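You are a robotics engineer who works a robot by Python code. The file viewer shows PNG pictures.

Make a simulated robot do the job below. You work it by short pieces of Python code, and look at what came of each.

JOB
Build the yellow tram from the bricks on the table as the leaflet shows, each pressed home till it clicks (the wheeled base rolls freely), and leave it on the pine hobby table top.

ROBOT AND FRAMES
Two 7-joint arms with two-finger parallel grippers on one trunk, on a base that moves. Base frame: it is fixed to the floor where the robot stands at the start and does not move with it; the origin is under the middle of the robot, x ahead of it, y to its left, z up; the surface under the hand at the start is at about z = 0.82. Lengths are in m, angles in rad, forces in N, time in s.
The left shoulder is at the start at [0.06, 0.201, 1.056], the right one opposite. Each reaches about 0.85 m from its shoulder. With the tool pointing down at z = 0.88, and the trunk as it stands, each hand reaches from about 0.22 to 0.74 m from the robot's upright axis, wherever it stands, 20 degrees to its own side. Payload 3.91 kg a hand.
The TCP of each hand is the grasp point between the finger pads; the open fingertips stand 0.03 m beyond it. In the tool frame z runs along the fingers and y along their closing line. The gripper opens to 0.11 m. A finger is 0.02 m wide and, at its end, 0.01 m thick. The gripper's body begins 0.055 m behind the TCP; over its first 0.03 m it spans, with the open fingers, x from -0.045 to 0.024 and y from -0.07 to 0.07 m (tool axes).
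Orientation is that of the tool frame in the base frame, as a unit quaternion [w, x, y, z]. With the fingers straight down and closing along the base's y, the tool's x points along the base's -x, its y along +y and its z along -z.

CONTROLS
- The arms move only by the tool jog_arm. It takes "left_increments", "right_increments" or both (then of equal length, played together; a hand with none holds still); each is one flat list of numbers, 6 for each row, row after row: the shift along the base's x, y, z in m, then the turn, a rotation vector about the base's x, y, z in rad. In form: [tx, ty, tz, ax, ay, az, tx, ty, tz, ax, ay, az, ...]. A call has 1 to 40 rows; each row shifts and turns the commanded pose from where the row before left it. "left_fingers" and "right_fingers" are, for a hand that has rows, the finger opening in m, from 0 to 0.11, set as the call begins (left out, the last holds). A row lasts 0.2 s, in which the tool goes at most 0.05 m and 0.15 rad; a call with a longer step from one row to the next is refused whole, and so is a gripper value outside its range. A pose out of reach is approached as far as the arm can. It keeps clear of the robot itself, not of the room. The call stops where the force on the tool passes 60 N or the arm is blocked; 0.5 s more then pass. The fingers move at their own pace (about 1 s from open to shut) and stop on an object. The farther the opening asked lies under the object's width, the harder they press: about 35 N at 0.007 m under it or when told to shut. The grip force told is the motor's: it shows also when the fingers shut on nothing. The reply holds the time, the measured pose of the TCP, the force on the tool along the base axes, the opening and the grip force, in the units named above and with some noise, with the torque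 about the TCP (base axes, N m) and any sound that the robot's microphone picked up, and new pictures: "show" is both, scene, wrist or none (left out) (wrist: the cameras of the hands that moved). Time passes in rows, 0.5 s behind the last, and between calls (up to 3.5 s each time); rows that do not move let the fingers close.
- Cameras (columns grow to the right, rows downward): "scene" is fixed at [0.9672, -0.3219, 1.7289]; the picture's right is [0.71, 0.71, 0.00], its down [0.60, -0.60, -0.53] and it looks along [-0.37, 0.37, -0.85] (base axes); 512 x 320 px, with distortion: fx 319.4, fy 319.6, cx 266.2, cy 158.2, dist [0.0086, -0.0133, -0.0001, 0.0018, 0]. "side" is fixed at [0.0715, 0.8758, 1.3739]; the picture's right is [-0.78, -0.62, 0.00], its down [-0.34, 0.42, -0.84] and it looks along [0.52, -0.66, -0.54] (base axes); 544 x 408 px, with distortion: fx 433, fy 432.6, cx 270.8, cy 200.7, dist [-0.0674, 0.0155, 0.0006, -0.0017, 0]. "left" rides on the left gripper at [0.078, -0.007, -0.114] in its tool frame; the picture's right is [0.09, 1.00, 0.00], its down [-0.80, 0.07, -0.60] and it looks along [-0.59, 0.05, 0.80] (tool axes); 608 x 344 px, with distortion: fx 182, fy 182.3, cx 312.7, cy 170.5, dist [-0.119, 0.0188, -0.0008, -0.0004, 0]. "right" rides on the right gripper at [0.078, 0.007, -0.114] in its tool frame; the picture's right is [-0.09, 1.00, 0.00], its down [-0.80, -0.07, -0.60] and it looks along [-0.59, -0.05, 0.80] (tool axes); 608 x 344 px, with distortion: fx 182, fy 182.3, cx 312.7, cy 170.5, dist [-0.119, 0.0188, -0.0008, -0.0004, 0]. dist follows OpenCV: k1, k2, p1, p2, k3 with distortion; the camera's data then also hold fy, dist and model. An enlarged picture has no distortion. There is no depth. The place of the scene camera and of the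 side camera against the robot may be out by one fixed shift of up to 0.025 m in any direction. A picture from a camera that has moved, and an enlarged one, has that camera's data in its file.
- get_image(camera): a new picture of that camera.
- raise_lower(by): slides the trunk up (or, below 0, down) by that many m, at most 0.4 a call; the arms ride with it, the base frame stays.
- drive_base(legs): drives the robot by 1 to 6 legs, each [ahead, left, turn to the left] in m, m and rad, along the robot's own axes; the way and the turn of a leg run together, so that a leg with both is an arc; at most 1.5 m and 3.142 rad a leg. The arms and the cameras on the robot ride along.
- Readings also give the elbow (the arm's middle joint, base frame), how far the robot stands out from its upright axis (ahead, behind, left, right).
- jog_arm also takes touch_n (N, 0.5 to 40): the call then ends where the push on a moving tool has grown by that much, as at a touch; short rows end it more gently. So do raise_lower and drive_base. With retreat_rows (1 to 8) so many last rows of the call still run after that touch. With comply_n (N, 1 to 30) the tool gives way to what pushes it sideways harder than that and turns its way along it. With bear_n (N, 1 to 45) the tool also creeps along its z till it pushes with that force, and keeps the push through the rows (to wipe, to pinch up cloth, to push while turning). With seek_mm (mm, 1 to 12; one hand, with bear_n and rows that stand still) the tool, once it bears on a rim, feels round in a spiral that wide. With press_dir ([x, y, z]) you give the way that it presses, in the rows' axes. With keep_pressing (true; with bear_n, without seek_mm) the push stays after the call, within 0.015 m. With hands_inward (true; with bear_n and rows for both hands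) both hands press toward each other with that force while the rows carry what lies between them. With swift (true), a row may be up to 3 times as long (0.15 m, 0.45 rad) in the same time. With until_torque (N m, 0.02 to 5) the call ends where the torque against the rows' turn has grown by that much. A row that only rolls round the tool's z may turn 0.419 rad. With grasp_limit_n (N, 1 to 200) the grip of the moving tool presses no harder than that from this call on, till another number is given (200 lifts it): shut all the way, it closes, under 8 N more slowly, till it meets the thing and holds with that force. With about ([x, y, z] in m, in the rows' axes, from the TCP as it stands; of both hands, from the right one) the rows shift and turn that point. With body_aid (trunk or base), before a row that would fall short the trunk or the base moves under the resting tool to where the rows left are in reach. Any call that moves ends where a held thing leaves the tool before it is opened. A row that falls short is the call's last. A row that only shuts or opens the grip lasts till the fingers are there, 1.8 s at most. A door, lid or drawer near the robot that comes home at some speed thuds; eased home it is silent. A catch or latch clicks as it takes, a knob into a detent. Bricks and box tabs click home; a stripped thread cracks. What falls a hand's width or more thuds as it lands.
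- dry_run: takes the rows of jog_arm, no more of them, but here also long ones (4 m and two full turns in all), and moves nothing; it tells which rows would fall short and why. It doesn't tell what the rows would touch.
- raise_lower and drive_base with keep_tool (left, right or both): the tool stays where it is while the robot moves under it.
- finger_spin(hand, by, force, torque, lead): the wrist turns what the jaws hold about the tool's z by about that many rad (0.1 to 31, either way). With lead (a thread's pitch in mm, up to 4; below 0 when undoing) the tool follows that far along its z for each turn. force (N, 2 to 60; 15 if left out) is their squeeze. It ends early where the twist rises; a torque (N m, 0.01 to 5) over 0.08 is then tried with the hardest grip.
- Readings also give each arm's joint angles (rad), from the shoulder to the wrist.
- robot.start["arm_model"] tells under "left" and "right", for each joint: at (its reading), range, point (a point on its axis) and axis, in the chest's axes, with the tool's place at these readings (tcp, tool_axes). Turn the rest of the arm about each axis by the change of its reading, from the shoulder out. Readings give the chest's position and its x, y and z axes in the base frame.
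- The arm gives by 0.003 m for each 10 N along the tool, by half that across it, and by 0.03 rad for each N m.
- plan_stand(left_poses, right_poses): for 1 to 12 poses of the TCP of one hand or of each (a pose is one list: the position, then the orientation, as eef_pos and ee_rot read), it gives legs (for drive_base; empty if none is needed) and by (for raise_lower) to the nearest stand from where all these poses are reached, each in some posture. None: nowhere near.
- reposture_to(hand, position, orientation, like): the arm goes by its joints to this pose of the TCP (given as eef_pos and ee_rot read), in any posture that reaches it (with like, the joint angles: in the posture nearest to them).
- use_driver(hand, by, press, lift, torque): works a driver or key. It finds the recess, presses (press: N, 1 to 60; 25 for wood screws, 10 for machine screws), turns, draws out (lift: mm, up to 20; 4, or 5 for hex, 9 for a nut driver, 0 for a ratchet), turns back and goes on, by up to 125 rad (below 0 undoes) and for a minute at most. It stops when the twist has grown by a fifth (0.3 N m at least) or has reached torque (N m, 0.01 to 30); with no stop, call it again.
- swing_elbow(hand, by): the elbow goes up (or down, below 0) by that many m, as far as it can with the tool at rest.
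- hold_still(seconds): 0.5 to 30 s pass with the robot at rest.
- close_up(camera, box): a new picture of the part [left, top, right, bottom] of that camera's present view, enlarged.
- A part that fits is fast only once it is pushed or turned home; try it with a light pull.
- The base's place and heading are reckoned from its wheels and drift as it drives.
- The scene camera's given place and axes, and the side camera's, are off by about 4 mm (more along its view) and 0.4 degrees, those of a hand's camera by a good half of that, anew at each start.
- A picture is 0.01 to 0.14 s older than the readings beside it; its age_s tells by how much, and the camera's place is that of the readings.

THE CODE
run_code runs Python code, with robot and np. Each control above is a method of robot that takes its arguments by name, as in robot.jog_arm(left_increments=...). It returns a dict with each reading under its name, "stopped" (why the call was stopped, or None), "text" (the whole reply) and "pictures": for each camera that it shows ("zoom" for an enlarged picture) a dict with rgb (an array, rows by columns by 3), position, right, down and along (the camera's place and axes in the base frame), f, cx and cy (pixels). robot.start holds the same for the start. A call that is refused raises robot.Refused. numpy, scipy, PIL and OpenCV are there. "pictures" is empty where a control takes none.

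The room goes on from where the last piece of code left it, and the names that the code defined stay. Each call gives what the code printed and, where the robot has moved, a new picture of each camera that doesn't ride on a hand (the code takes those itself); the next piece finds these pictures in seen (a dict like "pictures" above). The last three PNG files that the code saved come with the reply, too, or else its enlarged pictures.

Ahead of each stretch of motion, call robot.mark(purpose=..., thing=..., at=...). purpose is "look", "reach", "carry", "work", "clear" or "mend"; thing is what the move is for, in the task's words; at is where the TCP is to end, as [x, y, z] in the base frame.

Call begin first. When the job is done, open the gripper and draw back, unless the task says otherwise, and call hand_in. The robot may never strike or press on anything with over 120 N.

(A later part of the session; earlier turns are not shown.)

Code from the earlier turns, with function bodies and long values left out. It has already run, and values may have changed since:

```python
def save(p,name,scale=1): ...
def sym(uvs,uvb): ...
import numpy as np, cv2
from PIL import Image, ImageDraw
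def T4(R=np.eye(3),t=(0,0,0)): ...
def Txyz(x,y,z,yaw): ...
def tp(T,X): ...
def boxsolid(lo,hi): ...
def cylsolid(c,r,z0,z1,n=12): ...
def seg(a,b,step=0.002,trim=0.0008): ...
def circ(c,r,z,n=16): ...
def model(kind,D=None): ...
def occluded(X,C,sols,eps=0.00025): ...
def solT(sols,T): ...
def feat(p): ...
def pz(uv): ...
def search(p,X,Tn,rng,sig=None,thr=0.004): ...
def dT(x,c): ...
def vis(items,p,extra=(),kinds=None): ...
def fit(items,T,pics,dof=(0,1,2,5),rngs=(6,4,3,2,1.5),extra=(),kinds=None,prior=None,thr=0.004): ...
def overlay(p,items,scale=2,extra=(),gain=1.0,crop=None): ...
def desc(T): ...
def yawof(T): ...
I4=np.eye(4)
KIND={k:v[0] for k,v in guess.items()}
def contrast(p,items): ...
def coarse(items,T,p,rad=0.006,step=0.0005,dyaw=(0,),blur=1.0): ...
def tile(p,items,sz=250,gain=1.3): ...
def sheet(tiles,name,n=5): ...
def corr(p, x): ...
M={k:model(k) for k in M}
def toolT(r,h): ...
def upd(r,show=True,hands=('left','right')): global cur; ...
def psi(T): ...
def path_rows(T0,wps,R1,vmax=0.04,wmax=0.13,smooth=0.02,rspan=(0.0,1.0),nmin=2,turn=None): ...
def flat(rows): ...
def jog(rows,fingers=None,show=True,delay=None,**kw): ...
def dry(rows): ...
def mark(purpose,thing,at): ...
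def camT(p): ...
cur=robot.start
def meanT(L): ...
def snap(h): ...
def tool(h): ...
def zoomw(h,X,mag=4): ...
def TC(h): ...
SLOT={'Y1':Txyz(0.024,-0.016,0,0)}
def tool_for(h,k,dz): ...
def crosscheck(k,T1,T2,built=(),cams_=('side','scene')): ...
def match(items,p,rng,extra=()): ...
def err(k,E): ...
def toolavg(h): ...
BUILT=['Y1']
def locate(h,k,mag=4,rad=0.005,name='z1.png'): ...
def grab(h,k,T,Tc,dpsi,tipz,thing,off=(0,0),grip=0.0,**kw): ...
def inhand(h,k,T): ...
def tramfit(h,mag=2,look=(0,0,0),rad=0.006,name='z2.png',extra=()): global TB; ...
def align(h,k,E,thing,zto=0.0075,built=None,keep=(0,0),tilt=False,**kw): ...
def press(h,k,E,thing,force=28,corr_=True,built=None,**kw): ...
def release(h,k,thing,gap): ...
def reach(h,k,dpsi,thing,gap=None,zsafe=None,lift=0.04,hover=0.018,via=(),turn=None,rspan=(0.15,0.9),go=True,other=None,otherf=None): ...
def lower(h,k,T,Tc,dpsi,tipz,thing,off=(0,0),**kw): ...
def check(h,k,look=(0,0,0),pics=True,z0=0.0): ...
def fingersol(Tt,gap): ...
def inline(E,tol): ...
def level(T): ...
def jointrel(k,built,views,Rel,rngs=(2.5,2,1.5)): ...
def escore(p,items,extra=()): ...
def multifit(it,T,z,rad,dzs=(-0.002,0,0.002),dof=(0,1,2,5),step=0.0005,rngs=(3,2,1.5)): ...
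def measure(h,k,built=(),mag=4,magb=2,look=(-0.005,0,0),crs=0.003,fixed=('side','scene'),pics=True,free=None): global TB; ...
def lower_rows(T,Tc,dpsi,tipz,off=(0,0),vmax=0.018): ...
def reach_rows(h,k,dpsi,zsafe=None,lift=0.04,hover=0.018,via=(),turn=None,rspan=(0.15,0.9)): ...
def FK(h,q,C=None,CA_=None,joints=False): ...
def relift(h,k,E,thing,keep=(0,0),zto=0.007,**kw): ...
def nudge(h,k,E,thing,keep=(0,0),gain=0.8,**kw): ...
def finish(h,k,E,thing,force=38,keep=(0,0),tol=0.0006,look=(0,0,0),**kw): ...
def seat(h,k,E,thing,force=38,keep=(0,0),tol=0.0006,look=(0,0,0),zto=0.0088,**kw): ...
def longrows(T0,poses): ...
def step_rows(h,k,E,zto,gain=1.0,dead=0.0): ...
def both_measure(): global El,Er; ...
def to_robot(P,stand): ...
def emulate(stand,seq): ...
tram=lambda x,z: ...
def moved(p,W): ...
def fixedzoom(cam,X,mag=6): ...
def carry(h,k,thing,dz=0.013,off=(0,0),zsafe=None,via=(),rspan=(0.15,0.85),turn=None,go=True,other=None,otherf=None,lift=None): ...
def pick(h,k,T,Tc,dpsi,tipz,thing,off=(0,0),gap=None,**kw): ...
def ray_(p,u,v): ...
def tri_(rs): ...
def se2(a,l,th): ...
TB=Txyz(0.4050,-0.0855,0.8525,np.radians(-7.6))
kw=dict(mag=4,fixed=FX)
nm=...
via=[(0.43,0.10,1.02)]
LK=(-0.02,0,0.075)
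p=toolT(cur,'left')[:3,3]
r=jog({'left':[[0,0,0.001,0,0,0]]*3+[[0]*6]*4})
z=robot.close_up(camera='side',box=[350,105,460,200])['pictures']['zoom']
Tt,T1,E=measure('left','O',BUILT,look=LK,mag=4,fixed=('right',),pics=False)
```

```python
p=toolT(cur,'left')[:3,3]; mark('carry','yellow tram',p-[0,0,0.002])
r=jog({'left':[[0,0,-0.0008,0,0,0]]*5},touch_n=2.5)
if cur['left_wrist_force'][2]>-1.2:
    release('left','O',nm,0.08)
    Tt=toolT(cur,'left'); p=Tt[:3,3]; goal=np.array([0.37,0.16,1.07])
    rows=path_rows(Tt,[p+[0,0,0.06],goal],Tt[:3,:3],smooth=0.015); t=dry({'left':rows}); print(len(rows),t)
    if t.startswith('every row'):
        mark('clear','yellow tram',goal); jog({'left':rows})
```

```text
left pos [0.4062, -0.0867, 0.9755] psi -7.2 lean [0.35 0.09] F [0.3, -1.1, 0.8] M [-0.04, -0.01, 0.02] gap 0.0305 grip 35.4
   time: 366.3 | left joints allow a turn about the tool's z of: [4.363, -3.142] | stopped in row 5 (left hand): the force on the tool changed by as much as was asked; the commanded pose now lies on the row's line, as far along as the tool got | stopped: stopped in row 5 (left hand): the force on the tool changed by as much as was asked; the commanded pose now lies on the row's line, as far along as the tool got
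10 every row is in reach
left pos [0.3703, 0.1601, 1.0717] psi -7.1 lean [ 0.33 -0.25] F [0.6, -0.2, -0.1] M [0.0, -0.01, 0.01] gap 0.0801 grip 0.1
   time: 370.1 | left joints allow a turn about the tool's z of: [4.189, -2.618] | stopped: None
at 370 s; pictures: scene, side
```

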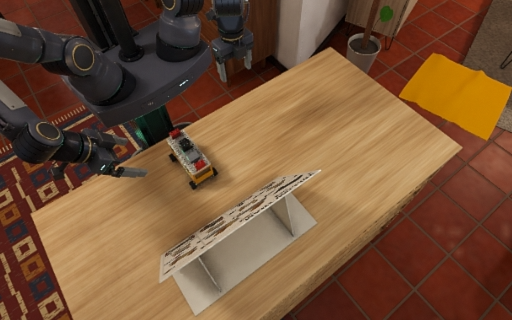

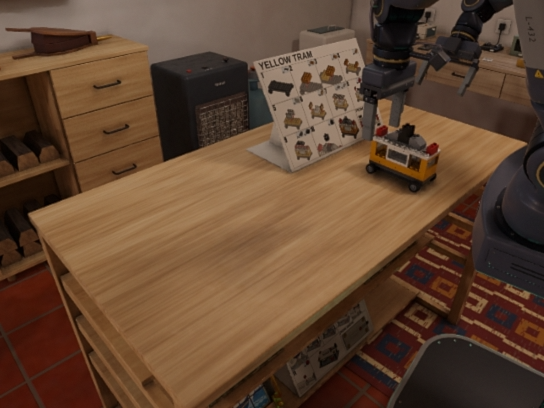

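```python
print(BUILT,len(BUILT))
it=[(M['base'],I4)]+[(M[KIND[b]],SLOT[b]) for b in BUILT]
z1=robot.close_up(camera='side',box=[322,105,452,200])['pictures']['zoom']; save(z1,'a.png',2)
z2=zoomw('right',tp(TB,[0,0,0.05]),mag=4)
A,s=multifit(it,TB,z2,0.004); A,s=fit(it,A,[z2],dof=range(6),rngs=(3,2,1.5)); print('right',desc(A),s['med'],s['n'])
Image.fromarray(z2['rgb'][::-1,::-1]).resize((1216,692)).save('p1.png')
z3=robot.close_up(camera='scene',box=[150,118,235,196])['pictures']['zoom']; save(z3,'p2.png',2)
# per-part height check in the right camera
occ=list(z2['occ'])
for b in BUILT:
    others=[s_ for (m_,T_),n_ in zip(it,['base']+BUILT) if n_!=b for s_ in solT(m_['sol'],A@T_)]
    z2['occ']=occ+others; m=M[KIND[b]]
    if len(vis([(m,A@SLOT[b])],z2,z2['occ'])[0])>30:
        B,s=fit([(m,I4)],A@SLOT[b],[z2],dof=(2,),rngs=(2,1.5)); print(b,'dz mm',round((np.linalg.inv(A@SLOT[b])@B)[2,3]*1e3,2),s['n'],end=' | ')
z2['occ']=occ
```

```text
['Y1', 'Y2', 'Y3', 'Y4', 'L1', 'L2', 'WW1', 'WW2', 'YW2', 'YW1', 'PA', 'PM', 'PB', 'G', 'R2', 'R1', 'K', 'S1', 'S2', 'O'] 20
right xyz 0.4051 -0.0859 0.8526 yaw -7.11 tilt(x,y) -0.19 -0.06 0.309 2665
Y1 dz mm 0.03 153 | Y2 dz mm 0.05 39 | Y3 dz mm 0.02 151 | Y4 dz mm 0.01 37 | L1 dz mm 0.01 161 | L2 dz mm -0.0 159 | WW1 dz mm 0.01 106 | YW2 dz mm 0.1 80 | YW1 dz mm -0.22 80 | PA dz mm -0.04 297 | PM dz mm -0.13 113 | PB dz mm -0.06 298 | G dz mm 0.27 80 | R2 dz mm 0.13 139 | R1 dz mm -0.04 140 | K dz mm 0.24 66 | S1 dz mm 0.2 165 | S2 dz mm 0.01 158 | O dz mm 0.17 170 |
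at 370 s; pictures: a.png, p1.png, p2.png
```

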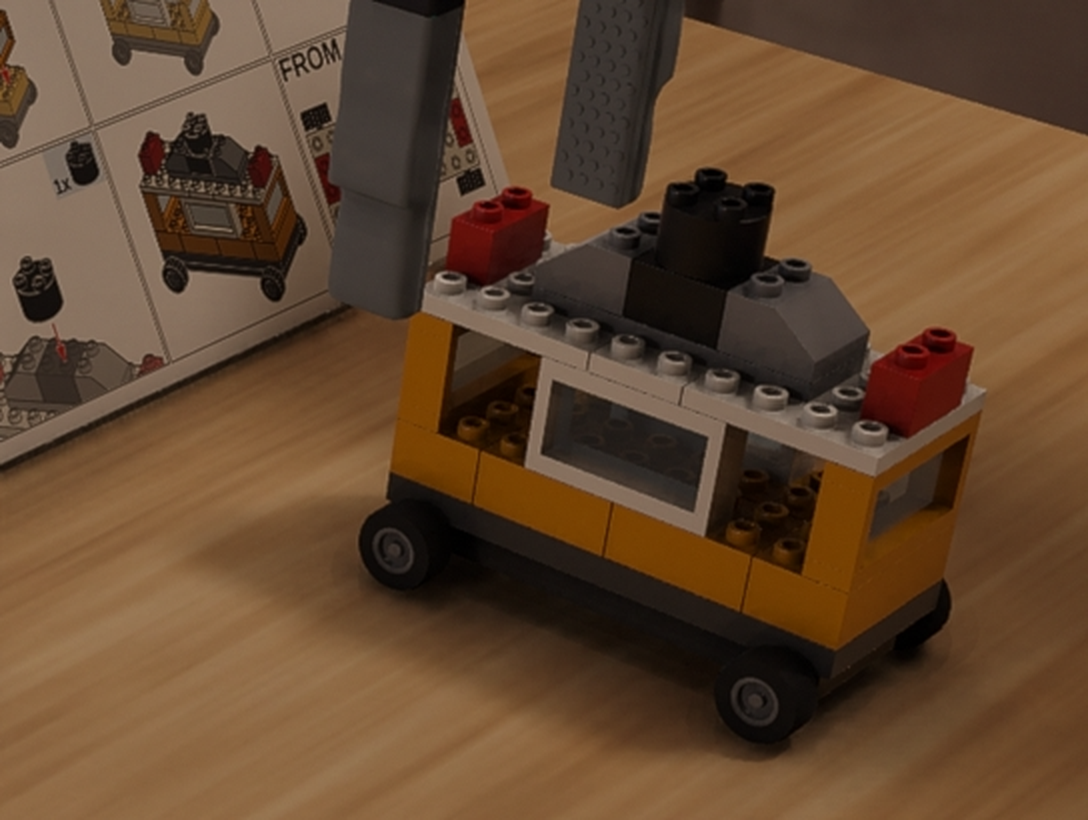

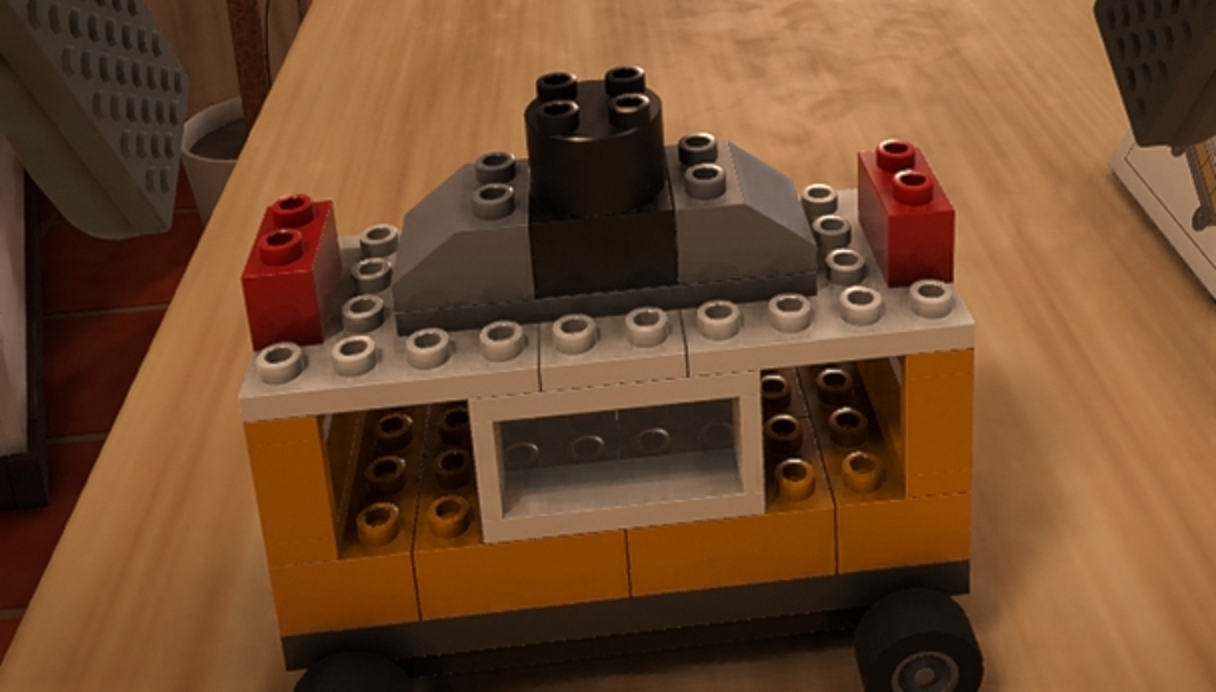

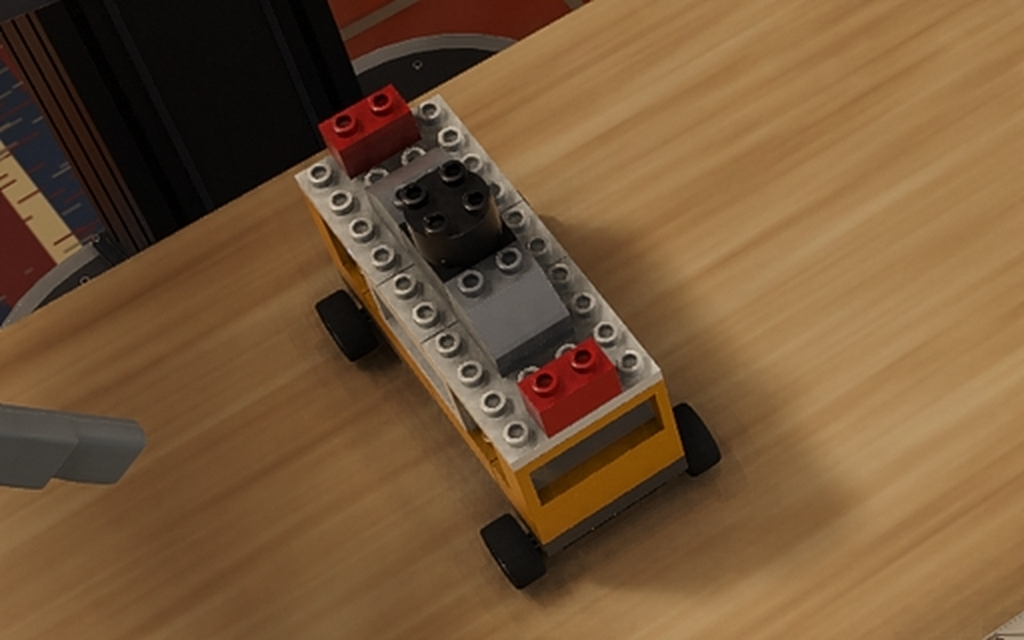

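Request:
hand_in()

```text
Handed in.
```

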